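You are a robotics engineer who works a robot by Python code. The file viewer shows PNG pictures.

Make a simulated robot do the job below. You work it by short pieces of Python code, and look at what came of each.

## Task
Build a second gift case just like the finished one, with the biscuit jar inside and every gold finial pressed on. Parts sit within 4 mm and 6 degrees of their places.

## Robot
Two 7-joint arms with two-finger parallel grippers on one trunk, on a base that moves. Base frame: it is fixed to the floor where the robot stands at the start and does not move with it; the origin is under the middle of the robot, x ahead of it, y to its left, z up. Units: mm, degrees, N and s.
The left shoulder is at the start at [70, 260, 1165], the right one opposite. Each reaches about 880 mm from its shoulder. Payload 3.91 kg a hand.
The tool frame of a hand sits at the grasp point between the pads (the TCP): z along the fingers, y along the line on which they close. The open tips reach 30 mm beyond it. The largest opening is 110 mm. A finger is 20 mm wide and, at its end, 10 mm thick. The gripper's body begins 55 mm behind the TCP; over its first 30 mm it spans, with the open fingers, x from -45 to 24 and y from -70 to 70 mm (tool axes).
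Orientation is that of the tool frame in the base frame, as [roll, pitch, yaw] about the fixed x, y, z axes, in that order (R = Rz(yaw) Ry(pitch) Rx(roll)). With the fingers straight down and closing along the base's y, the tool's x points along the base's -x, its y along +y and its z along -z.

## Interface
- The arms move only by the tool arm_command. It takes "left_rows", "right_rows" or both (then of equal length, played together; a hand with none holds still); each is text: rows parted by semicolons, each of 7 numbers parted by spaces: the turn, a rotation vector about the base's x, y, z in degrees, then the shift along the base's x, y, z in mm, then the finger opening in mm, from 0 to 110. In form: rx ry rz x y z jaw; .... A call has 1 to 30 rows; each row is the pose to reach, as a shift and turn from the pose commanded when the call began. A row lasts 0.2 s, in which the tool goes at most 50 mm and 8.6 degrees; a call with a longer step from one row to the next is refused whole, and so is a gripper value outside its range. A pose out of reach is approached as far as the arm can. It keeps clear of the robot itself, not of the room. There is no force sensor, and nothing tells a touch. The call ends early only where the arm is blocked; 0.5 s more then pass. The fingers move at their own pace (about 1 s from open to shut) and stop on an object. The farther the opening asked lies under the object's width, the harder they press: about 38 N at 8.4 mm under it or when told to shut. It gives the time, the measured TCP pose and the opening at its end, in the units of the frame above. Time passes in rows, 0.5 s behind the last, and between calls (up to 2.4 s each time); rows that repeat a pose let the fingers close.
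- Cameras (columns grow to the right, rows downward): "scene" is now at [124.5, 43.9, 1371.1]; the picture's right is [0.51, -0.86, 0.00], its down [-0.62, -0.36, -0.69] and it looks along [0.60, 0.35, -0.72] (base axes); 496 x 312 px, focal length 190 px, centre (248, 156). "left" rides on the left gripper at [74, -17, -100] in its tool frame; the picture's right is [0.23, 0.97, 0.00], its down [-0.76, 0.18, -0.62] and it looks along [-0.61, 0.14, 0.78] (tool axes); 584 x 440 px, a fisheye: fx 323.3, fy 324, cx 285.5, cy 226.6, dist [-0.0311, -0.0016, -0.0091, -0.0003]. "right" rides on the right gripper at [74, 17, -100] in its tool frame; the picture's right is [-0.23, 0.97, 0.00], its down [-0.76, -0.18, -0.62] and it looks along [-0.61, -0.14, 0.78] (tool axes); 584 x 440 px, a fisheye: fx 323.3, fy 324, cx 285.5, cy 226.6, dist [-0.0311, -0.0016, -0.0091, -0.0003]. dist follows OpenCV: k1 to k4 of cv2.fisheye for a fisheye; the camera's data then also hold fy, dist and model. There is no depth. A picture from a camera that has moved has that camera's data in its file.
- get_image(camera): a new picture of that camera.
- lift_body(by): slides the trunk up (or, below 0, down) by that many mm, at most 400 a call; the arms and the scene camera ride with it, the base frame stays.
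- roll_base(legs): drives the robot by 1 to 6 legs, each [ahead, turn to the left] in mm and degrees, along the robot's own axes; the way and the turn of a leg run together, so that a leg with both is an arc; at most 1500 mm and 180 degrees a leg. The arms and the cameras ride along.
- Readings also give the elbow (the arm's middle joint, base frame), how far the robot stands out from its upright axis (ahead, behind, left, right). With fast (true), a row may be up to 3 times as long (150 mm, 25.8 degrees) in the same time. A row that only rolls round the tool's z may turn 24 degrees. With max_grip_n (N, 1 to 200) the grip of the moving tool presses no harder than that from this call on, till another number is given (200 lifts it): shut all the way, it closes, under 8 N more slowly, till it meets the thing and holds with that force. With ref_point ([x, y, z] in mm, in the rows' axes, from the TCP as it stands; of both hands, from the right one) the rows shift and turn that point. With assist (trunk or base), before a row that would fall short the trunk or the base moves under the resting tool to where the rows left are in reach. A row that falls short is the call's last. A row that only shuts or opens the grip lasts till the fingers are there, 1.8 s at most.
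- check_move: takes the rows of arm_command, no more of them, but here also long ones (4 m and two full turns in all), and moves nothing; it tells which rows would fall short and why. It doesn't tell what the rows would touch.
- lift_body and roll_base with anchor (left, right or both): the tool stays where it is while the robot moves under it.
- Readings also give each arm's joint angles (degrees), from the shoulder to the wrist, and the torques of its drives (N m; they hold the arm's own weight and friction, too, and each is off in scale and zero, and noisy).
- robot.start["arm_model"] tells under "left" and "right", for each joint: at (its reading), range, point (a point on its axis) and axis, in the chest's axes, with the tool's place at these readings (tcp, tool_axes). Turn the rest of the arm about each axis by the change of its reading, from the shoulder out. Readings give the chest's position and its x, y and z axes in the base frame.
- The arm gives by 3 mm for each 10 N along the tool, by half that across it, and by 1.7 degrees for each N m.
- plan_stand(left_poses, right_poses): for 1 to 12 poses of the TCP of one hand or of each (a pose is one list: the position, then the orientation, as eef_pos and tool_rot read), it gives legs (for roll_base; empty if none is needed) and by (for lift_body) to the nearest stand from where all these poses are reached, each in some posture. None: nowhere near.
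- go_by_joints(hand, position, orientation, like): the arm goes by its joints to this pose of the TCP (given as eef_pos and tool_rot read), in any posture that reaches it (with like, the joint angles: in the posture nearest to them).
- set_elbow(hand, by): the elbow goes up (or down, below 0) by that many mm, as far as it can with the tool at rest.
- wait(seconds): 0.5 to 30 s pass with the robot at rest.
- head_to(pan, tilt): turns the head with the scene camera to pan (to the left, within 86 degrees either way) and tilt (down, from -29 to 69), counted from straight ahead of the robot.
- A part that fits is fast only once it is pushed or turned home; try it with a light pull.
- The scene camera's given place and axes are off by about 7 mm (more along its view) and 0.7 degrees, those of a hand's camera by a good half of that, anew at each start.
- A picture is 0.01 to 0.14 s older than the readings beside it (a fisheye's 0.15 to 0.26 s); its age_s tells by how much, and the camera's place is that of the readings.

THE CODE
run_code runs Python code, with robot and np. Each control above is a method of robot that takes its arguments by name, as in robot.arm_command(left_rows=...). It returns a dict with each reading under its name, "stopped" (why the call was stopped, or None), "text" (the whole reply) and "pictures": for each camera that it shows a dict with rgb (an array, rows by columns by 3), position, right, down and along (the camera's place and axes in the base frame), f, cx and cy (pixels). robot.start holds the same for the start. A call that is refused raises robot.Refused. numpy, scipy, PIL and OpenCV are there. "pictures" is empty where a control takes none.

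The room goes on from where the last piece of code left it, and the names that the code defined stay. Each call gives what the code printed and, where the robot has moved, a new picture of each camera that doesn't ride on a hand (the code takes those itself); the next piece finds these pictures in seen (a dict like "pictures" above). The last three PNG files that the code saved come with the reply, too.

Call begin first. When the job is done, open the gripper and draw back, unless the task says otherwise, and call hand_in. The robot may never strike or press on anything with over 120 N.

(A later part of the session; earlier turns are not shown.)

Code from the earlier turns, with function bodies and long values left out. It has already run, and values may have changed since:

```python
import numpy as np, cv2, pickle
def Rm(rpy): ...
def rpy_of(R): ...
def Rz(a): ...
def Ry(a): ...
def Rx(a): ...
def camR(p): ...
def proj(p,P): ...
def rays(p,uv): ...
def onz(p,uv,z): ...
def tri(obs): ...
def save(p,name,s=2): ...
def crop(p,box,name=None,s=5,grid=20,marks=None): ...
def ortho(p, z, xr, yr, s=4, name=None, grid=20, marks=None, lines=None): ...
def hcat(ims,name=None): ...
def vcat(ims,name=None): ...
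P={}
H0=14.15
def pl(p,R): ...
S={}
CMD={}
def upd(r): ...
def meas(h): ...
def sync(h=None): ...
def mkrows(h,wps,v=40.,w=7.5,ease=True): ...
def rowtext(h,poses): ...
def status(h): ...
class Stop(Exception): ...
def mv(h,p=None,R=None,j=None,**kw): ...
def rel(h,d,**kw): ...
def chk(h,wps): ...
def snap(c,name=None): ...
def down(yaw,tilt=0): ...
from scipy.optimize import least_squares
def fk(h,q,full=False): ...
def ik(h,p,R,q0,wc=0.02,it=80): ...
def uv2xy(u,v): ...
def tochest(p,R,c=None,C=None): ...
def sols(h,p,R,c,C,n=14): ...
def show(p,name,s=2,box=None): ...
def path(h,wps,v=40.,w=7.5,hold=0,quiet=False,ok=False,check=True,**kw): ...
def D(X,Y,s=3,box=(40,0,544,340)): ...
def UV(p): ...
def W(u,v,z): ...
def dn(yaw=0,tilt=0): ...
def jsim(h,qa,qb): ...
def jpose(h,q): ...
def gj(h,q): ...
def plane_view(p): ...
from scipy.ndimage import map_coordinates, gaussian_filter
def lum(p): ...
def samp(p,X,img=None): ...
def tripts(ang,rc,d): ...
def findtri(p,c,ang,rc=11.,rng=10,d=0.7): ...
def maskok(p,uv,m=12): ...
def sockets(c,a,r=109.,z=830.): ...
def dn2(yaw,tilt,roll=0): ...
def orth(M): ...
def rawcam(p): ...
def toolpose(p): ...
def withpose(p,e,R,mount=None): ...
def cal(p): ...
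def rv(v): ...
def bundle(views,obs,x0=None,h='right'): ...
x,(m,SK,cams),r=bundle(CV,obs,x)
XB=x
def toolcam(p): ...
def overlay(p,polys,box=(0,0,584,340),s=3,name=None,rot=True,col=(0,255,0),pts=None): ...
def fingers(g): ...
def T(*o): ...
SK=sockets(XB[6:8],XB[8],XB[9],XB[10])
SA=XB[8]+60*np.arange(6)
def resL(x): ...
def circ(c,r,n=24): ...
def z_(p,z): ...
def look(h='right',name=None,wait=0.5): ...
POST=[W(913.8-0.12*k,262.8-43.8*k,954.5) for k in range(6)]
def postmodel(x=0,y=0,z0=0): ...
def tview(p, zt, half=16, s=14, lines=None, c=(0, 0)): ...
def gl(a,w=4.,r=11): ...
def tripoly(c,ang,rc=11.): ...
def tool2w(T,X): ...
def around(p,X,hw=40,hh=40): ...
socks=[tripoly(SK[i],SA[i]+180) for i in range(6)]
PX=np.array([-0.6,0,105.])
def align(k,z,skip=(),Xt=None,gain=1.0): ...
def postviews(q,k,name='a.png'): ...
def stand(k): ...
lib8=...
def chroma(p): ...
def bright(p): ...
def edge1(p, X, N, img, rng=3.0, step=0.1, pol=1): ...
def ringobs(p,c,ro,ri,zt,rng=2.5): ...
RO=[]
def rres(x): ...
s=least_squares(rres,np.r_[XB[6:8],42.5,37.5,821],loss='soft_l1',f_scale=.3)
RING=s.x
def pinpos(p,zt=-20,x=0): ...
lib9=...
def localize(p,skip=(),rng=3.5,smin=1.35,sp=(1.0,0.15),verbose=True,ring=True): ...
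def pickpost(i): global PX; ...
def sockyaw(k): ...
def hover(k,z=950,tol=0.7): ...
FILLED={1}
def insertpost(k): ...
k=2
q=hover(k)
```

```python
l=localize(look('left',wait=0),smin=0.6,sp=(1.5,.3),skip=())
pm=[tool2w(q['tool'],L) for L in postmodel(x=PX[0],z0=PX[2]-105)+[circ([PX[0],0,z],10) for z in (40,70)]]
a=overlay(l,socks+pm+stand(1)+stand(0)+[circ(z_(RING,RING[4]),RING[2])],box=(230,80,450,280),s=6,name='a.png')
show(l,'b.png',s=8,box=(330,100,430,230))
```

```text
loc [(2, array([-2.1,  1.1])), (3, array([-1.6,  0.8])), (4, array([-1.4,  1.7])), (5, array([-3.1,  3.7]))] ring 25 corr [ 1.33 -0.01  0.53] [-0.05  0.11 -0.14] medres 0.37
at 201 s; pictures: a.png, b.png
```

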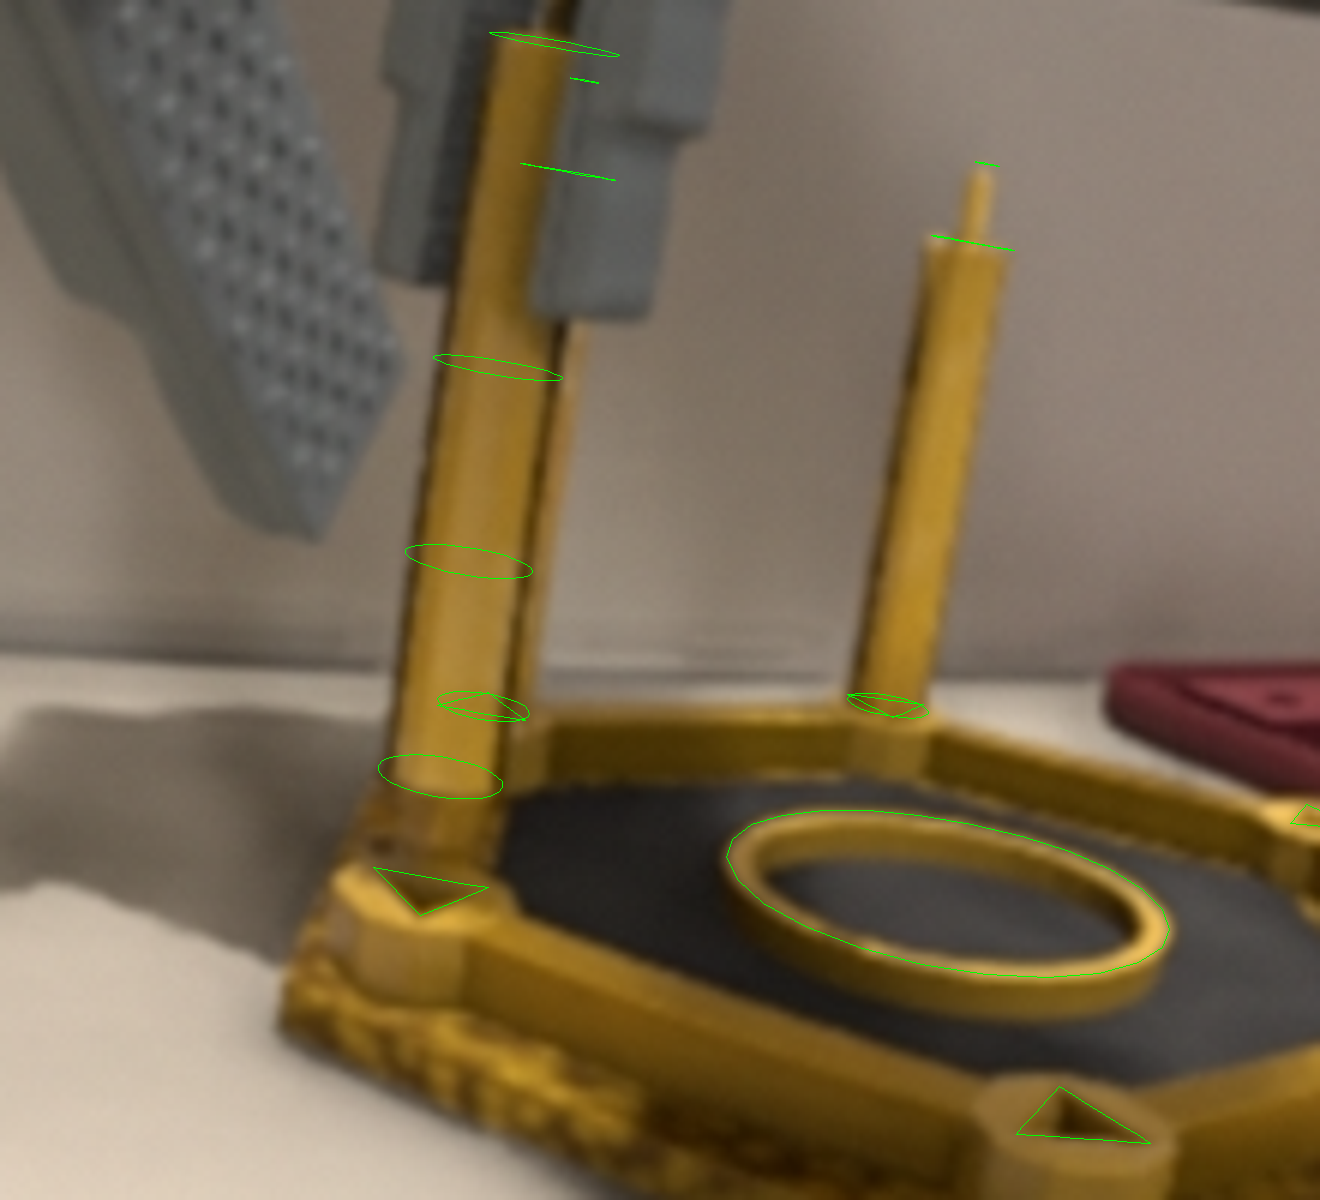

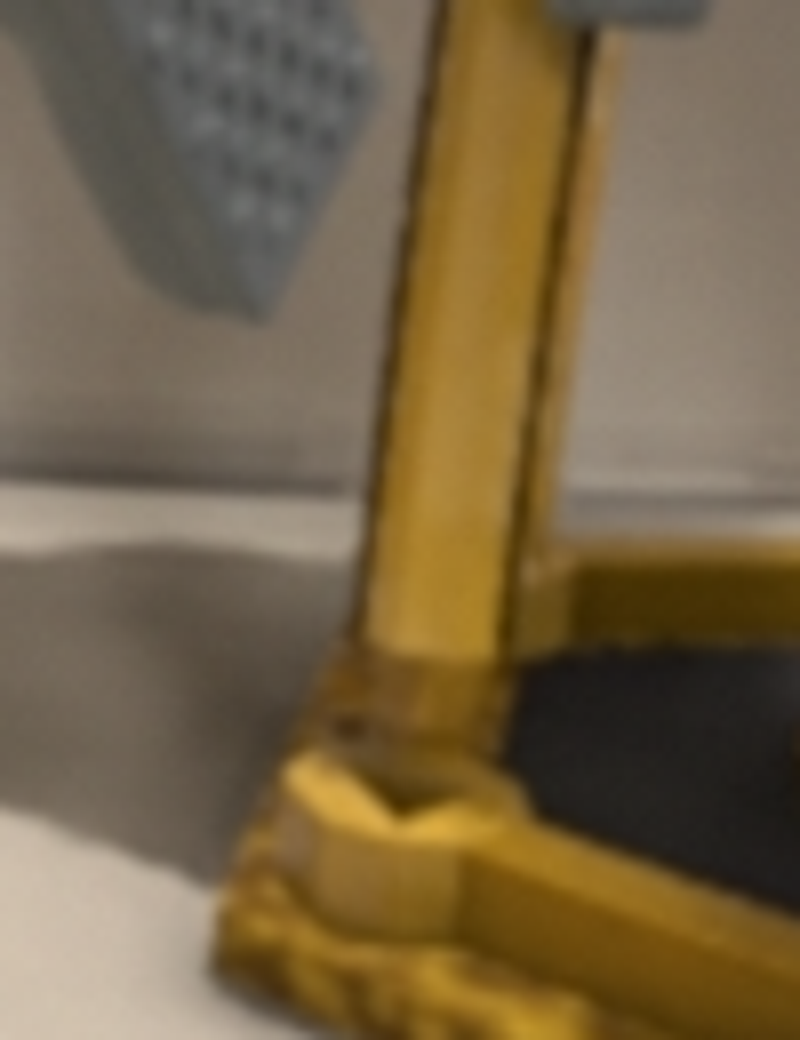

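```python
insertpost(k).save('a.png')
path('right',[(W(800,450,1015),dn(-40)),(W(880,330,1015),dn(-10))],quiet=True)
g=pickpost(3); PX=PX+[-0.4,-0.2,0]
k=5
path('right',[(W(910,330,1000),dn(0)),(W(830,365,1000),dn(0))])
q=hover(k)
hcat([overlay(toolcam(q),postmodel(x=PX[0],z0=PX[2]-105),box=(240,90,380,320),s=3),postviews(q,k,None)],'b.png')
```

```text
loc [(3, array([1. , 1.5])), (4, array([0.5, 2.1]))] ring 12 corr [-0.43 -0.56  1.  ] [-0.04  0.04  0.09] medres 0.20
  part-target err uv [0.07 0.43 7.24] tool rpy [-179.8    -0.04  135.2 ]
  lag 1.2430205126155442
  loc [(3, array([-0.2,  1.6])), (4, array([-0.2,  1.9]))] ring 13 corr [ 0.39 -1.03  0.47] [-0.03  0.01  0.05] medres 0.18
  part-target err uv [-0.63  0.93 -0.64] tool rpy [179.94  -0.13 135.2 ]
  pressed: height above seat -0.64 [18.98, -1.11, -2.47, -2.71, -0.15, 0.03, 0.05]
  loc [(3, array([0. , 0.5])), (4, array([0.1, 0.7]))] ring 30 corr [-0.01 -0.53 -0.03] [-0.03 -0.02 -0.02] medres 0.19
  above err [-2.5  -0.28]
  pin y 0.05 du -0.88 z 927.5
  gap 18.9 PX [  1.25   0.66 106.45]
right t=223 pos [ 715.4  555.2 1000.4] err [-0.19 -1.63  0.4 ] rerr [ 0.05 -0.19  0.05] gap 18.9 q [ 126.     2.8  106.8   94.9   67.8   34.  -143.6]
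  loc [(5, array([ 0.6, -1.6]))] ring 36 corr [-0.36  1.22  0.13] [ 0.11  0.02 -0.16] medres 0.17
  part-target err uv [-0.78  0.55 56.37] tool rpy [ 179.84    0.12 -165.04]
  loc [] ring 36 corr [-0.11  0.37 -0.31] [-0.03  0.01  0.  ] medres 0.10
  part-target err uv [ 0.3   0.47 16.47] tool rpy [ 179.93    0.09 -164.93]
at 226 s; pictures: scene, a.png, b.png
```

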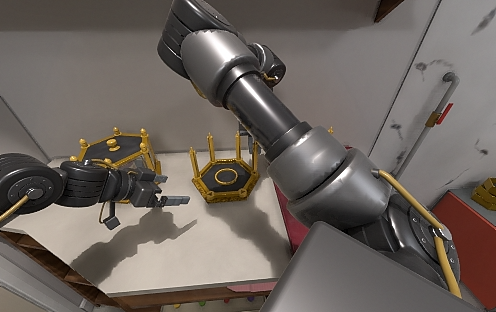

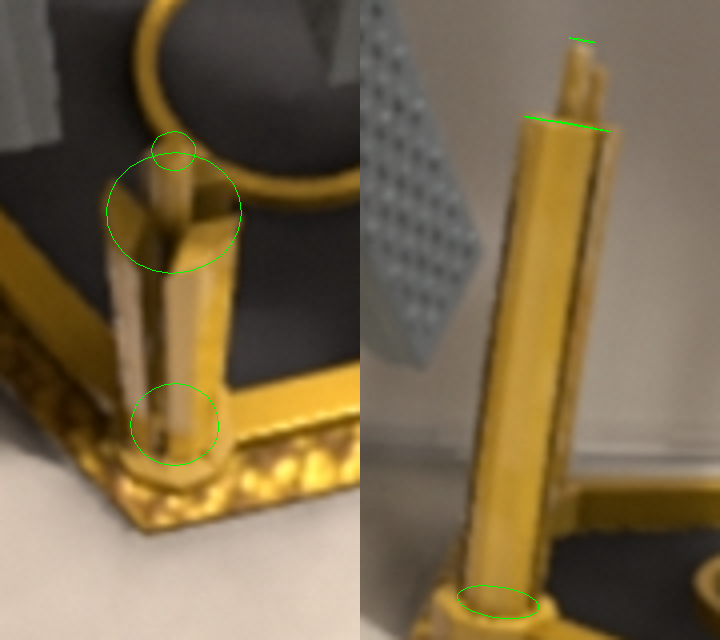

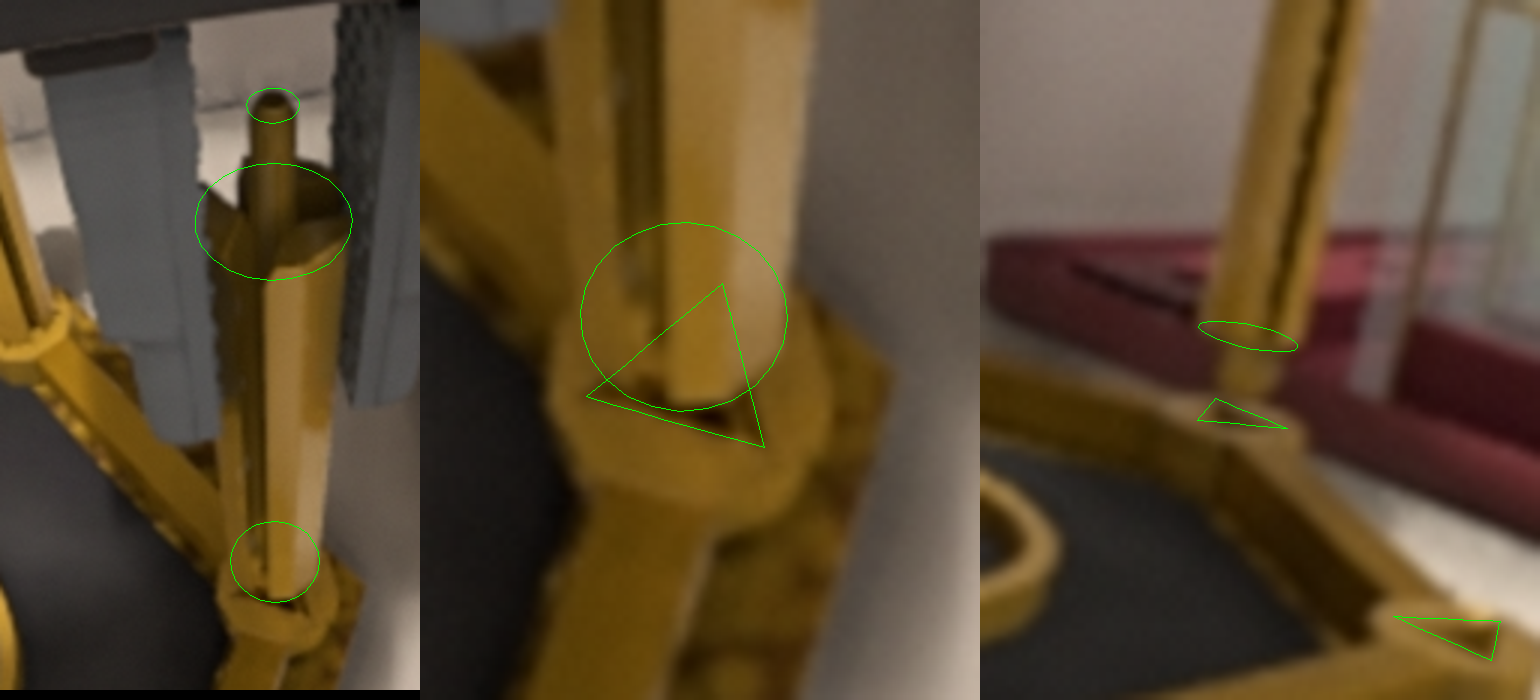

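```python
insertpost(k).save('a.png')
g=pickpost(4); PX=PX+[-0.4,-0.2,0]
k=3
path('right',[(W(910,320,1000),dn(0)),(W(760,320,1000),dn(0)),(W(730,440,1000),dn(0))])
q=hover(k)
hcat([overlay(toolcam(q),postmodel(x=PX[0],z0=PX[2]-105),box=(240,90,380,320),s=3),postviews(q,k,None)],'b.png')
```

```text
loc [] ring 36 corr [0.58 1.23 0.14] [ 0.02 -0.   -0.02] medres 0.14
  part-target err uv [-0.14  0.54  7.45] tool rpy [ 179.93    0.14 -164.96]
  lag 1.451664095897513
  loc [] ring 36 corr [-0.15  0.8  -0.09] [-0.    0.01  0.01] medres 0.13
  part-target err uv [ 0.41 -0.24 -1.43] tool rpy [ 180.      0.27 -164.86]
  pressed: height above seat -1.43 [15.05, -3.91, -4.06, -1.31, -0.05, 0.13, -0.03]
  loc [] ring 36 corr [-0.18  0.75 -0.19] [0.03 0.03 0.01] medres 0.13
  above err [-0.8 -1.1]
  pin y -0.00 du -0.59 z 928.0
  gap 18.7 PX [  0.46   0.48 106.98]
right t=246 pos [ 598.9  604.8 1001.8] err [-1.39 -0.31  1.8 ] rerr [ 0.22 -0.05  0.05] gap 18.7 q [ 128.4  -15.8  108.8  114.2   67.6   30.3 -142.8]
  loc [(3, array([0.9, 0.2])), (4, array([0.6, 0.7]))] ring 20 corr [-1.09 -0.06  0.98] [-0.01 -0.02  0.07] medres 0.35
  part-target err uv [-1.37 -0.15 58.83] tool rpy [-179.9     0.07 -165.03]
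  loc [(4, array([-1.2,  1.8]))] ring 12 corr [ 0.68 -0.94  0.98] [-0.06 -0.02  0.04] medres 0.29
  part-target err uv [-0.84 -0.65 17.46] tool rpy [-179.87    0.04 -165.05]
  loc [(4, array([-0.4,  0.8]))] ring 12 corr [ 0.16 -0.31  0.49] [-0.03  0.01  0.05] medres 0.21
  part-target err uv [-0.37  0.74 17.51] tool rpy [-179.9     0.07 -165.11]
  loc [(4, array([-1. ,  0.9]))] ring 12 corr [ 0.69 -0.4   0.47] [-0.03 -0.    0.06] medres 0.32
  part-target err uv [ 0.03 -0.29 17.88] tool rpy [-179.86    0.06 -165.12]
at 253 s; pictures: scene, a.png, b.png
```

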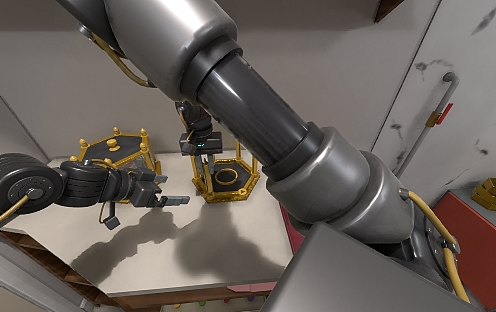

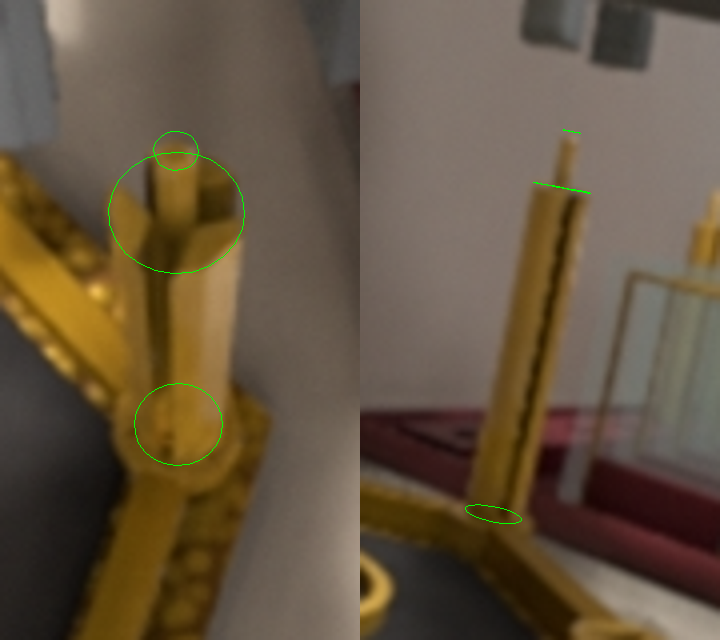

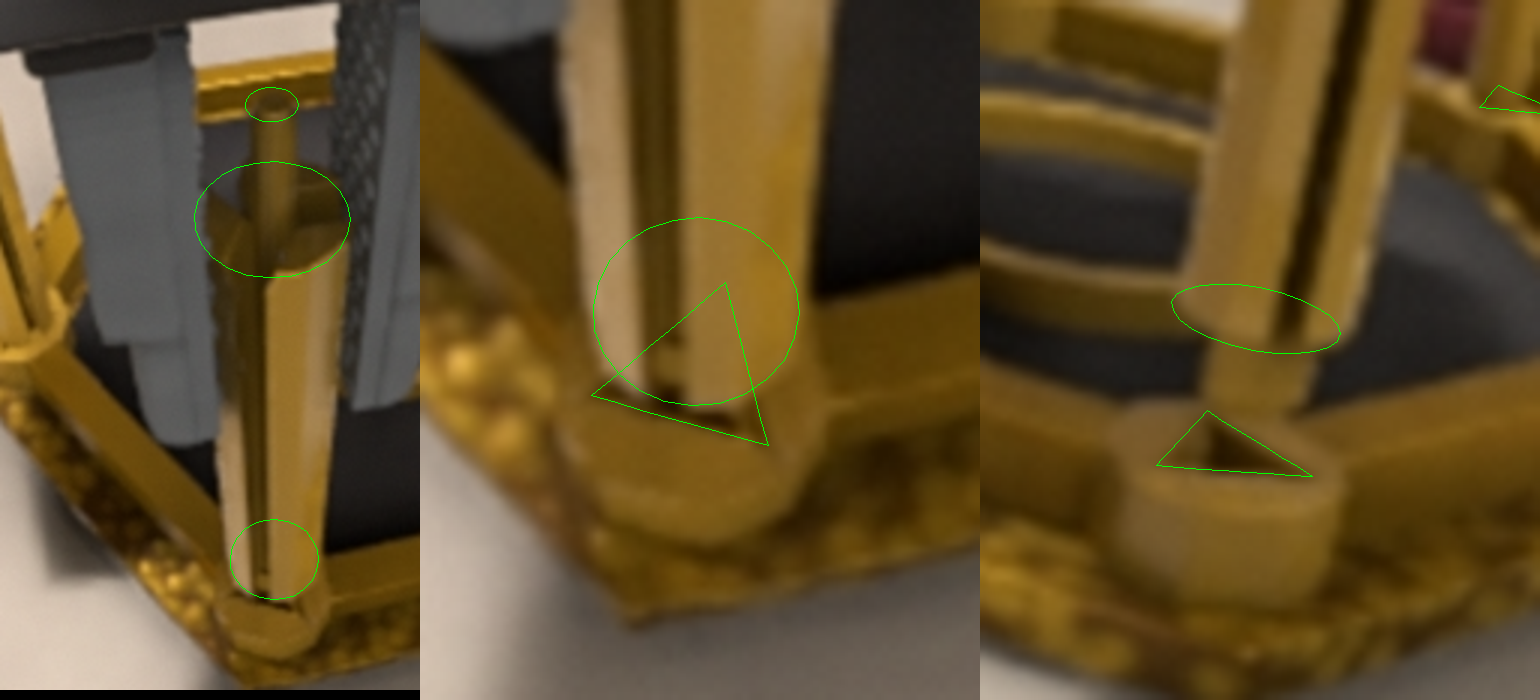

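```python
PX=PX+[1.4,0,0]
for it in range(4):
    q,d=align(k,0,skip=(k,))
    if np.hypot(d[0],d[1])<.7: break
    rel('right',[d[0]*.65,d[1]*.65,0],hold=1,quiet=True)
v1=postviews(q,k,None)
hcat([v1,insertpost(k)],'a.png')
path('right',[(W(730,440,1015),dn(0)),(W(850,250,1015),dn(0))],quiet=True)
print(chk('right',[(z_(POST[5],1010),dn(0)),(z_(POST[5],926),dn(0))]))
```

```text
loc [(4, array([-1. ,  0.9]))] ring 12 corr [ 0.68 -0.38  0.5 ] [-0.03 -0.    0.06] medres 0.35
  part-target err uv [-1.38 -0.29 17.91] tool rpy [-179.85    0.06 -165.11]
  loc [(4, array([-0.6,  0.4]))] ring 12 corr [0.31 0.32 0.94] [ 0.01 -0.01  0.04] medres 0.32
  part-target err uv [-0.03 -0.54 17.4 ] tool rpy [-179.9     0.08 -165.11]
  loc [(4, array([-1.6,  1.9]))] ring 13 corr [ 0.96 -0.85  1.04] [-0.08  0.    0.1 ] medres 0.20
  part-target err uv [ 0.07 -1.01  7.42] tool rpy [-179.86    0.02 -165.05]
  lag 1.4243251263477532
  loc [(4, array([-0.2,  1.1]))] ring 14 corr [-0.16 -0.34  0.81] [-0.03  0.02  0.06] medres 0.13
  part-target err uv [-0.1  -0.44 -1.31] tool rpy [-179.88    0.16 -165.13]
  pressed: height above seat -1.31 [15.47, -0.8, -3.01, -2.7, -0.13, -0.07, 0.03]
  loc [(4, array([-0.9,  0.9]))] ring 31 corr [ 0.81 -0.49  0.22] [-0.02 -0.01  0.04] medres 0.15
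every row is in reach
at 264 s; pictures: scene, a.png
```

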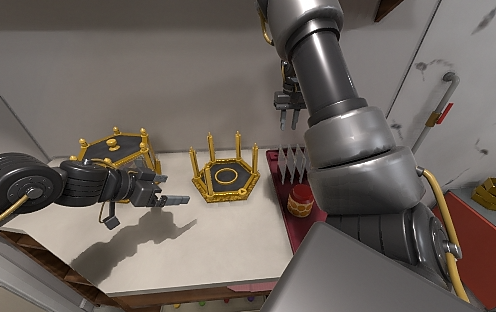

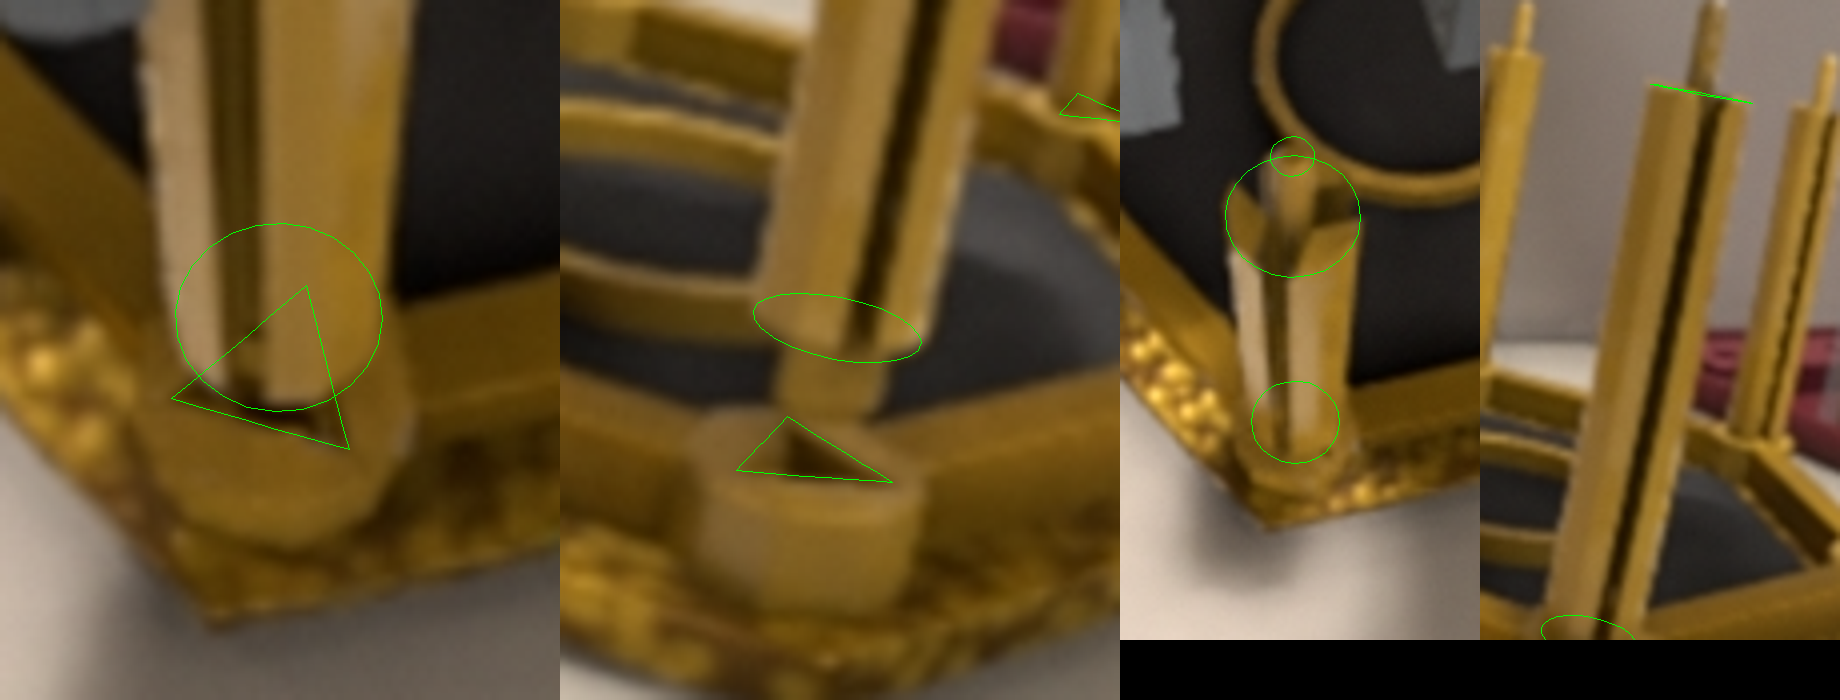

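```python
g=pickpost(5); PX=PX+[-0.2,-0.2,0]
k=4
path('right',[(W(910,320,1000),dn(0)),(W(760,320,1000),dn(-30)),(W(715,400,1000),dn(-59))])
q=hover(k)
hcat([overlay(toolcam(q),postmodel(x=PX[0],z0=PX[2]-105),box=(240,90,380,320),s=3),postviews(q,k,None)],'b.png')
```

```text
above err [-1.31 -3.28]
  pin y -0.45 du 1.03 z 926.6
  gap 18.9 PX [ -0.76   0.59 105.41]
right t=277 pos [ 597.1  561.  1000. ] err [ 1.58 -1.65  0.  ] rerr [-0.07  0.07  0.25] gap 18.9 q [130.2 -13.7 106.8 120.7  63.4  30.1 -94.1]
  loc [(4, array([ 0.3, -0.8]))] ring 36 corr [-0.16  0.47 -0.47] [ 0.01  0.02 -0.06] medres 0.16
  part-target err uv [-0.11 -0.68 57.25] tool rpy [-179.99    0.15  134.88]
  loc [] ring 36 corr [ 0.19 -0.88  0.08] [-0.04 -0.   -0.03] medres 0.11
  part-target err uv [ 0.43 -0.88 18.34] tool rpy [-179.92    0.23  134.96]
  loc [] ring 36 corr [ 0.39 -0.69 -0.29] [-0.05  0.02 -0.03] medres 0.11
  part-target err uv [-0.21 -0.67 18.12] tool rpy [-179.93    0.16  134.96]
  loc [] ring 36 corr [ 0.43 -0.37  0.1 ] [-0.02 -0.   -0.02] medres 0.12
  part-target err uv [ 0.01  0.38 17.85] tool rpy [-179.88    0.12  134.94]
at 282 s; pictures: scene, b.png
```

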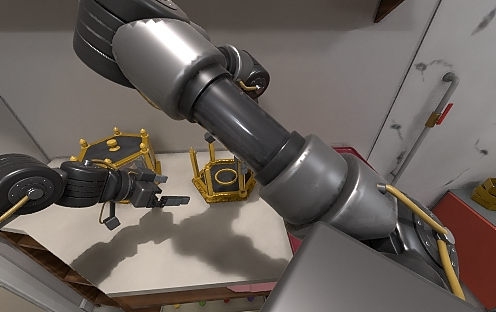

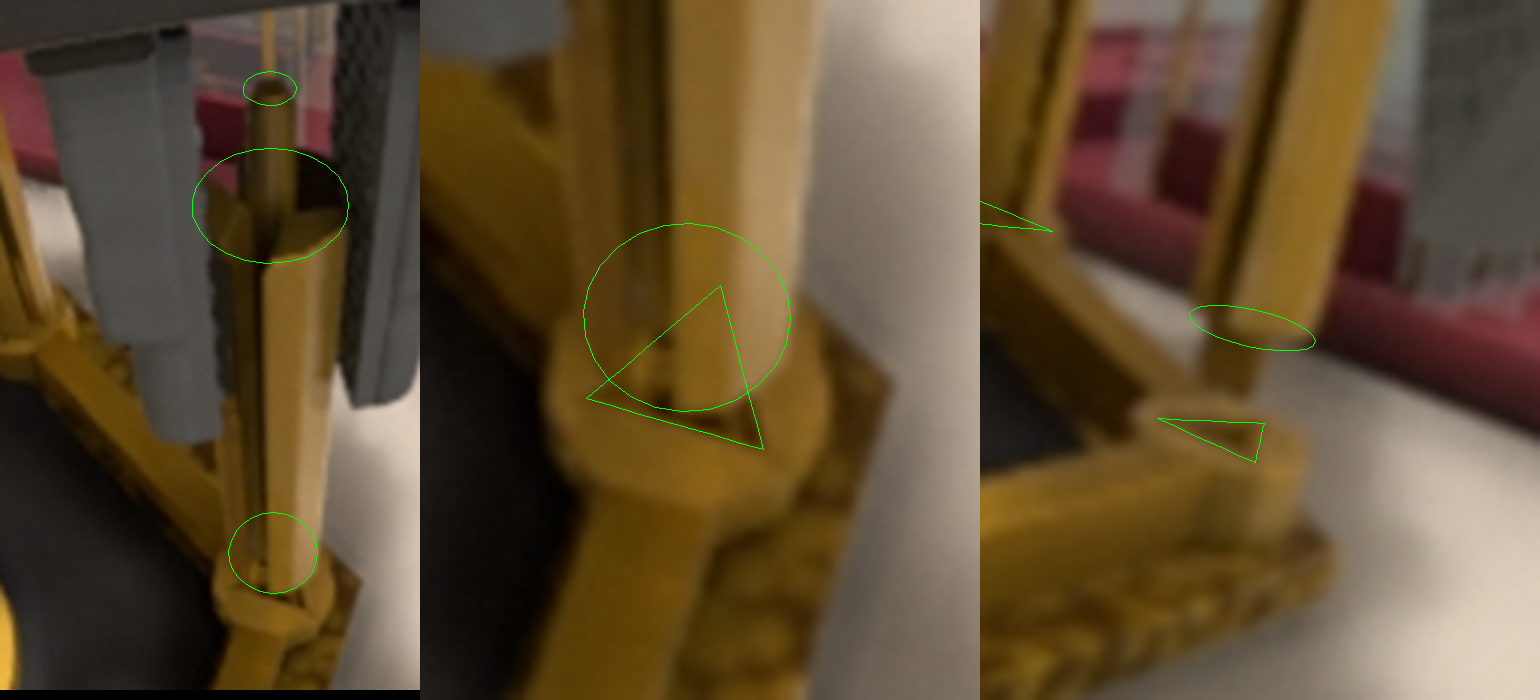

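```python
PX=PX+[0.8,0,0]
for it in range(4):
    q,d=align(k,0,skip=(k,))
    if np.hypot(d[0],d[1])<.7: break
    rel('right',[d[0]*.65,d[1]*.65,0],hold=1,quiet=True)
insertpost(k).save('a.png')
mv('right',W(770,450,1060),dn(-30),j=110,hold=1)
q=localize(look('right','OV1')); st=sum([stand(i) for i in range(6)],[])
overlay(q,st,box=(100,0,500,280),s=4,name='b.png')
l=localize(look('left','OVL',wait=0),smin=0.6,sp=(1.5,.3)); overlay(l,st,box=(160,60,440,290),s=5,name='c.png')
```

```text
loc [] ring 36 corr [ 0.36 -0.4   0.14] [-0.03 -0.   -0.02] medres 0.15
  part-target err uv [-0.4   1.08 17.94] tool rpy [-179.88    0.12  134.94]
  loc [] ring 36 corr [ 1.05  0.12 -0.08] [-0.   -0.02 -0.01] medres 0.13
  part-target err uv [-0.24  0.15 18.43] tool rpy [-179.94    0.15  134.95]
  loc [] ring 36 corr [ 0.82 -0.15 -0.09] [-0.01  0.   -0.02] medres 0.15
  part-target err uv [-1.01  0.27  7.2 ] tool rpy [-179.9     0.1   134.96]
  lag 1.1978965267583135
  loc [] ring 36 corr [1.06 0.15 0.39] [ 0.01 -0.03 -0.01] medres 0.11
  part-target err uv [-0.3  -0.4  -1.44] tool rpy [179.94   0.11 134.97]
  pressed: height above seat -1.44 [13.92, -0.56, -3.2, -0.77, 0.06, 0.01, 0.04]
  loc [] ring 36 corr [ 0.69  0.36 -0.13] [ 0.01 -0.03 -0.  ] medres 0.14
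right t=293 pos [ 636.1  625.4 1063.2] err [-0.53  0.82  3.2 ] rerr [ 0.04 -0.22 -0.05] gap 109.6 q [ 134.6  -10.2  112.2   99.6   69.    40.9 -103. ]
  loc [] ring 36 corr [-0.09 -0.78 -0.73] [-0.09  0.01 -0.01] medres 0.12
  loc [] ring 19 corr [ 0.46 -0.01  0.62] [-0.14  0.19  0.05] medres 0.46
at 293 s; pictures: scene, a.png, b.png, c.png
```

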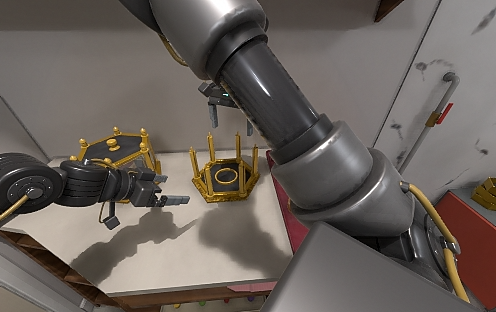

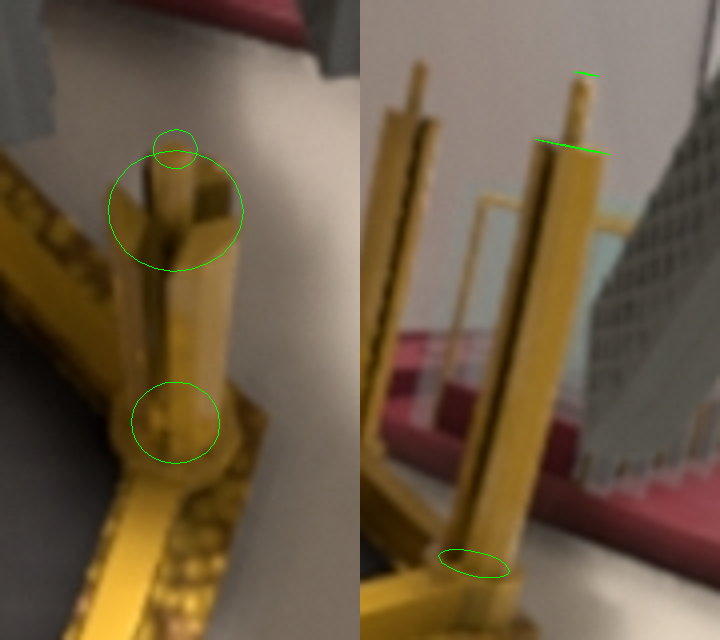

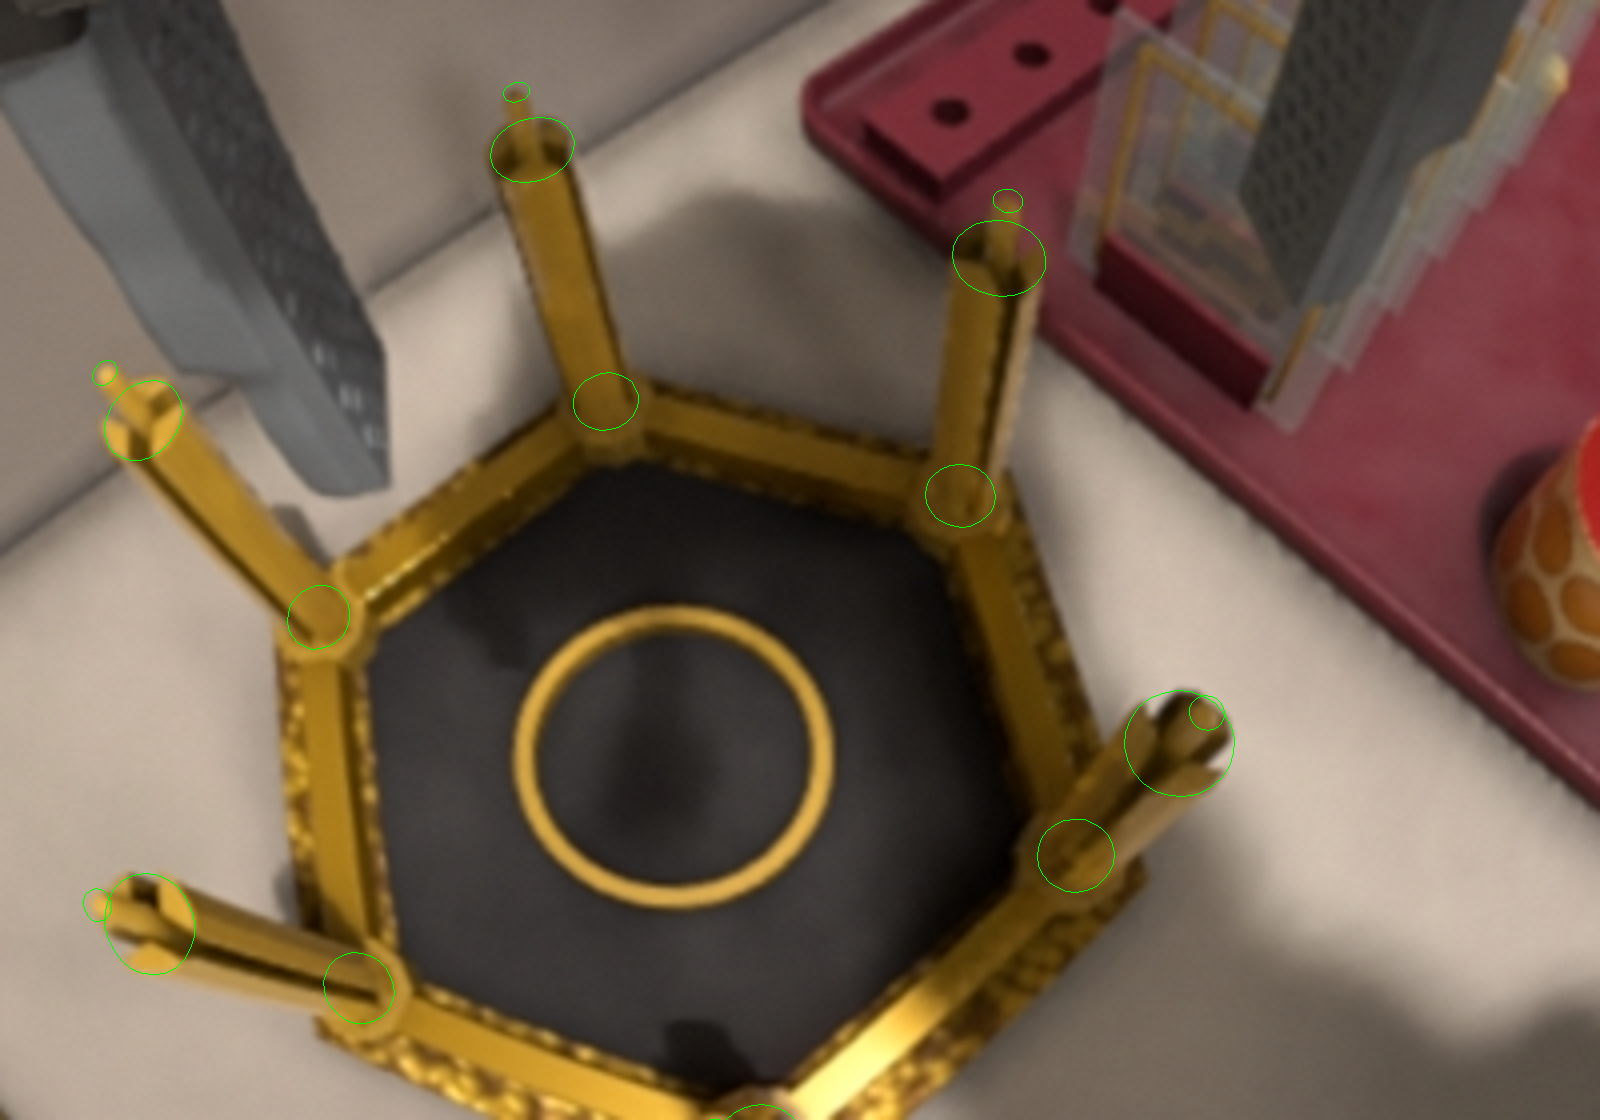

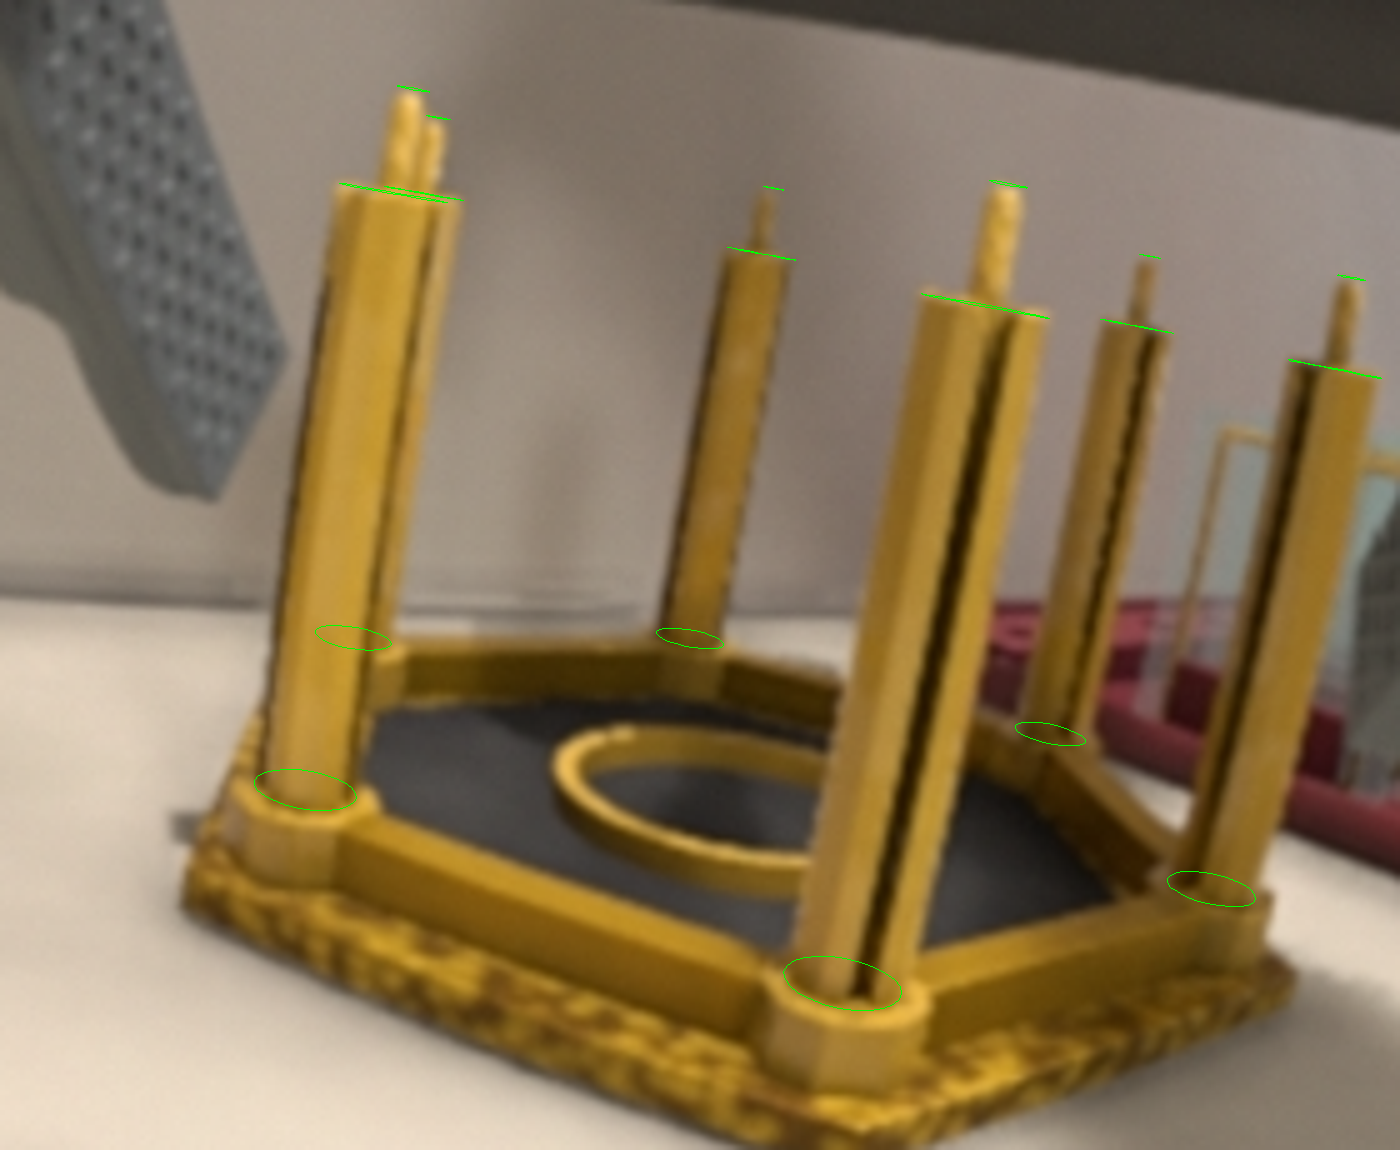

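```python
wps=[(W(790,380,1050),dn(-100)),(W(799,268.8,1020),dn(-180))]
print(chk('right',wps+[(W(799,268.8,915),dn(-180)),(W(799,268.8,1000),dn(-180)),(W(799,99,1000),dn(-180)),(W(799,99,915),dn(-180))]))
path('right',wps,hold=1); a=look('right','N1')
mv('right',W(830,180,1010),dn(-180),hold=1); b=look('right','N2')
def panepoly(u,v,z0=806.,z1=919.,w=100.): return [W(u-w/2,v,z0),W(u-w/2,v,z1),W(u+w/2,v,z1),W(u+w/2,v,z0),W(u-w/2,v,z0)]
pp=[panepoly(798.8,268.8-34*i) for i in range(6)]
overlay(a,pp,box=(150,0,550,260),s=4,name='a.png'); overlay(b,[],box=(100,0,500,260),s=4,name='b.png',pts=np.concatenate([np.array(x)[:4] for x in pp]))
```

```text
every row is in reach
right t=298 pos [ 708.6  455.1 1020.8] err [-0.45 -0.87  0.8 ] rerr [0.29 0.07 0.05] gap 109.6 q [142.5   9.9 112.4 106.4  42.5  40.3  12. ]
right t=300 pos [ 759.3  377.1 1012. ] err [-1.51 -0.34  2.  ] rerr [ 0.22 -0.05  0.15] gap 109.6 q [142.9  21.3 107.   96.9  42.7  43.    5.6]
at 300 s; pictures: scene, a.png, b.png
```

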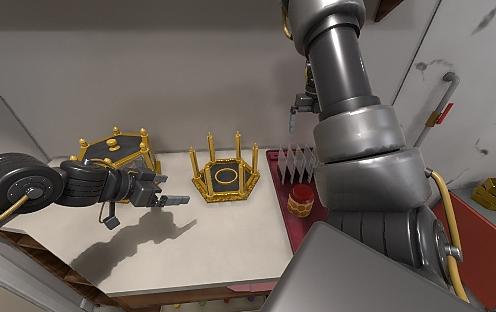

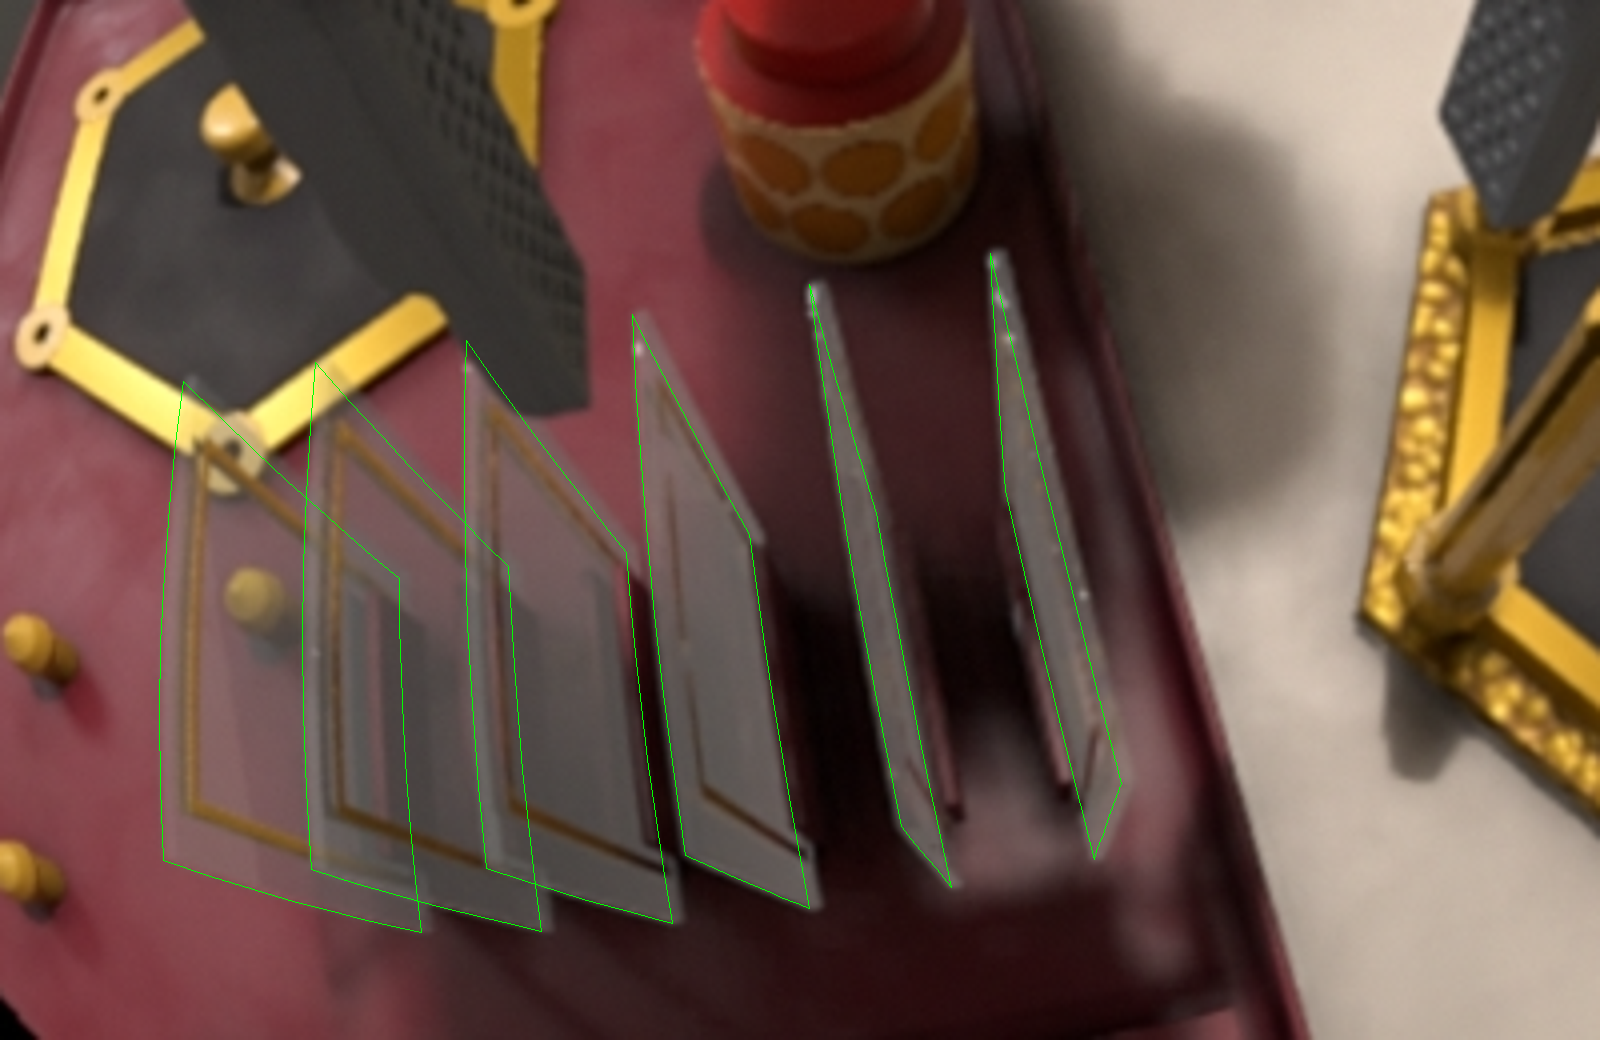

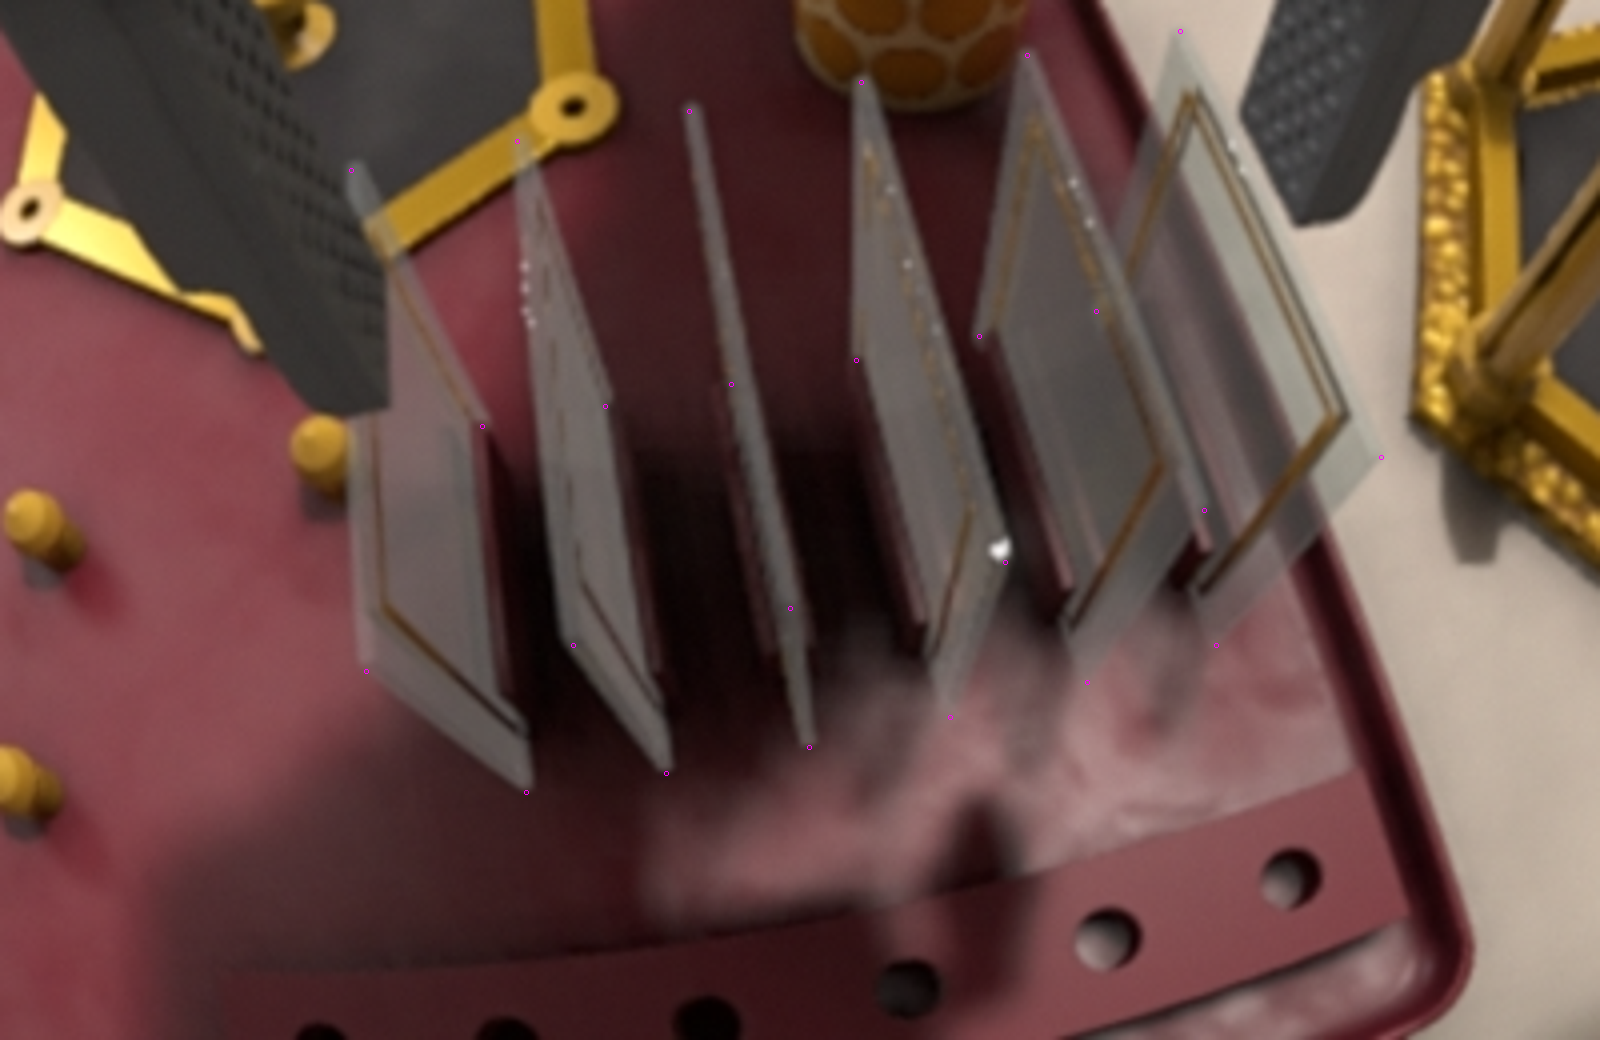

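```python
PANE=[W(798.7,269.2-34.05*i,919) for i in range(6)]
def approachpane(i):
    c0=CMD['right'][0]
    mv('right',z_(PANE[i],975),dn(-180),j=18,hold=2,quiet=True)
    p=look('right'); d=PANE[i]-p['tool'][0]; print('  above err',UV(-d)[:2]); assert np.hypot(*d[:2])<5.5
    mv('right',z_(CMD['right'][0]+d*.6,917),v=15,hold=1,quiet=True)
    for it in range(3):
        p=look('right'); d=PANE[i]-p['tool'][0]; print('  err',UV(-d),rpy_of(p['tool'][1]))
        if abs(UV(d)[1])<1.0 and abs(UV(d)[0])<1.5: break
        rel('right',[d[0]*.6,d[1]*.6,0],hold=1,quiet=True)
    return p
p=approachpane(0)
overlay(p,[panepoly(798.7,269.2)],box=(240,0,400,320),s=4,name='a.png')
```

```text
above err [-0.55 -0.46]
  err [ 0.03  0.1  -2.07] [-179.89   -0.05   14.02]
at 304 s; pictures: scene, a.png
```

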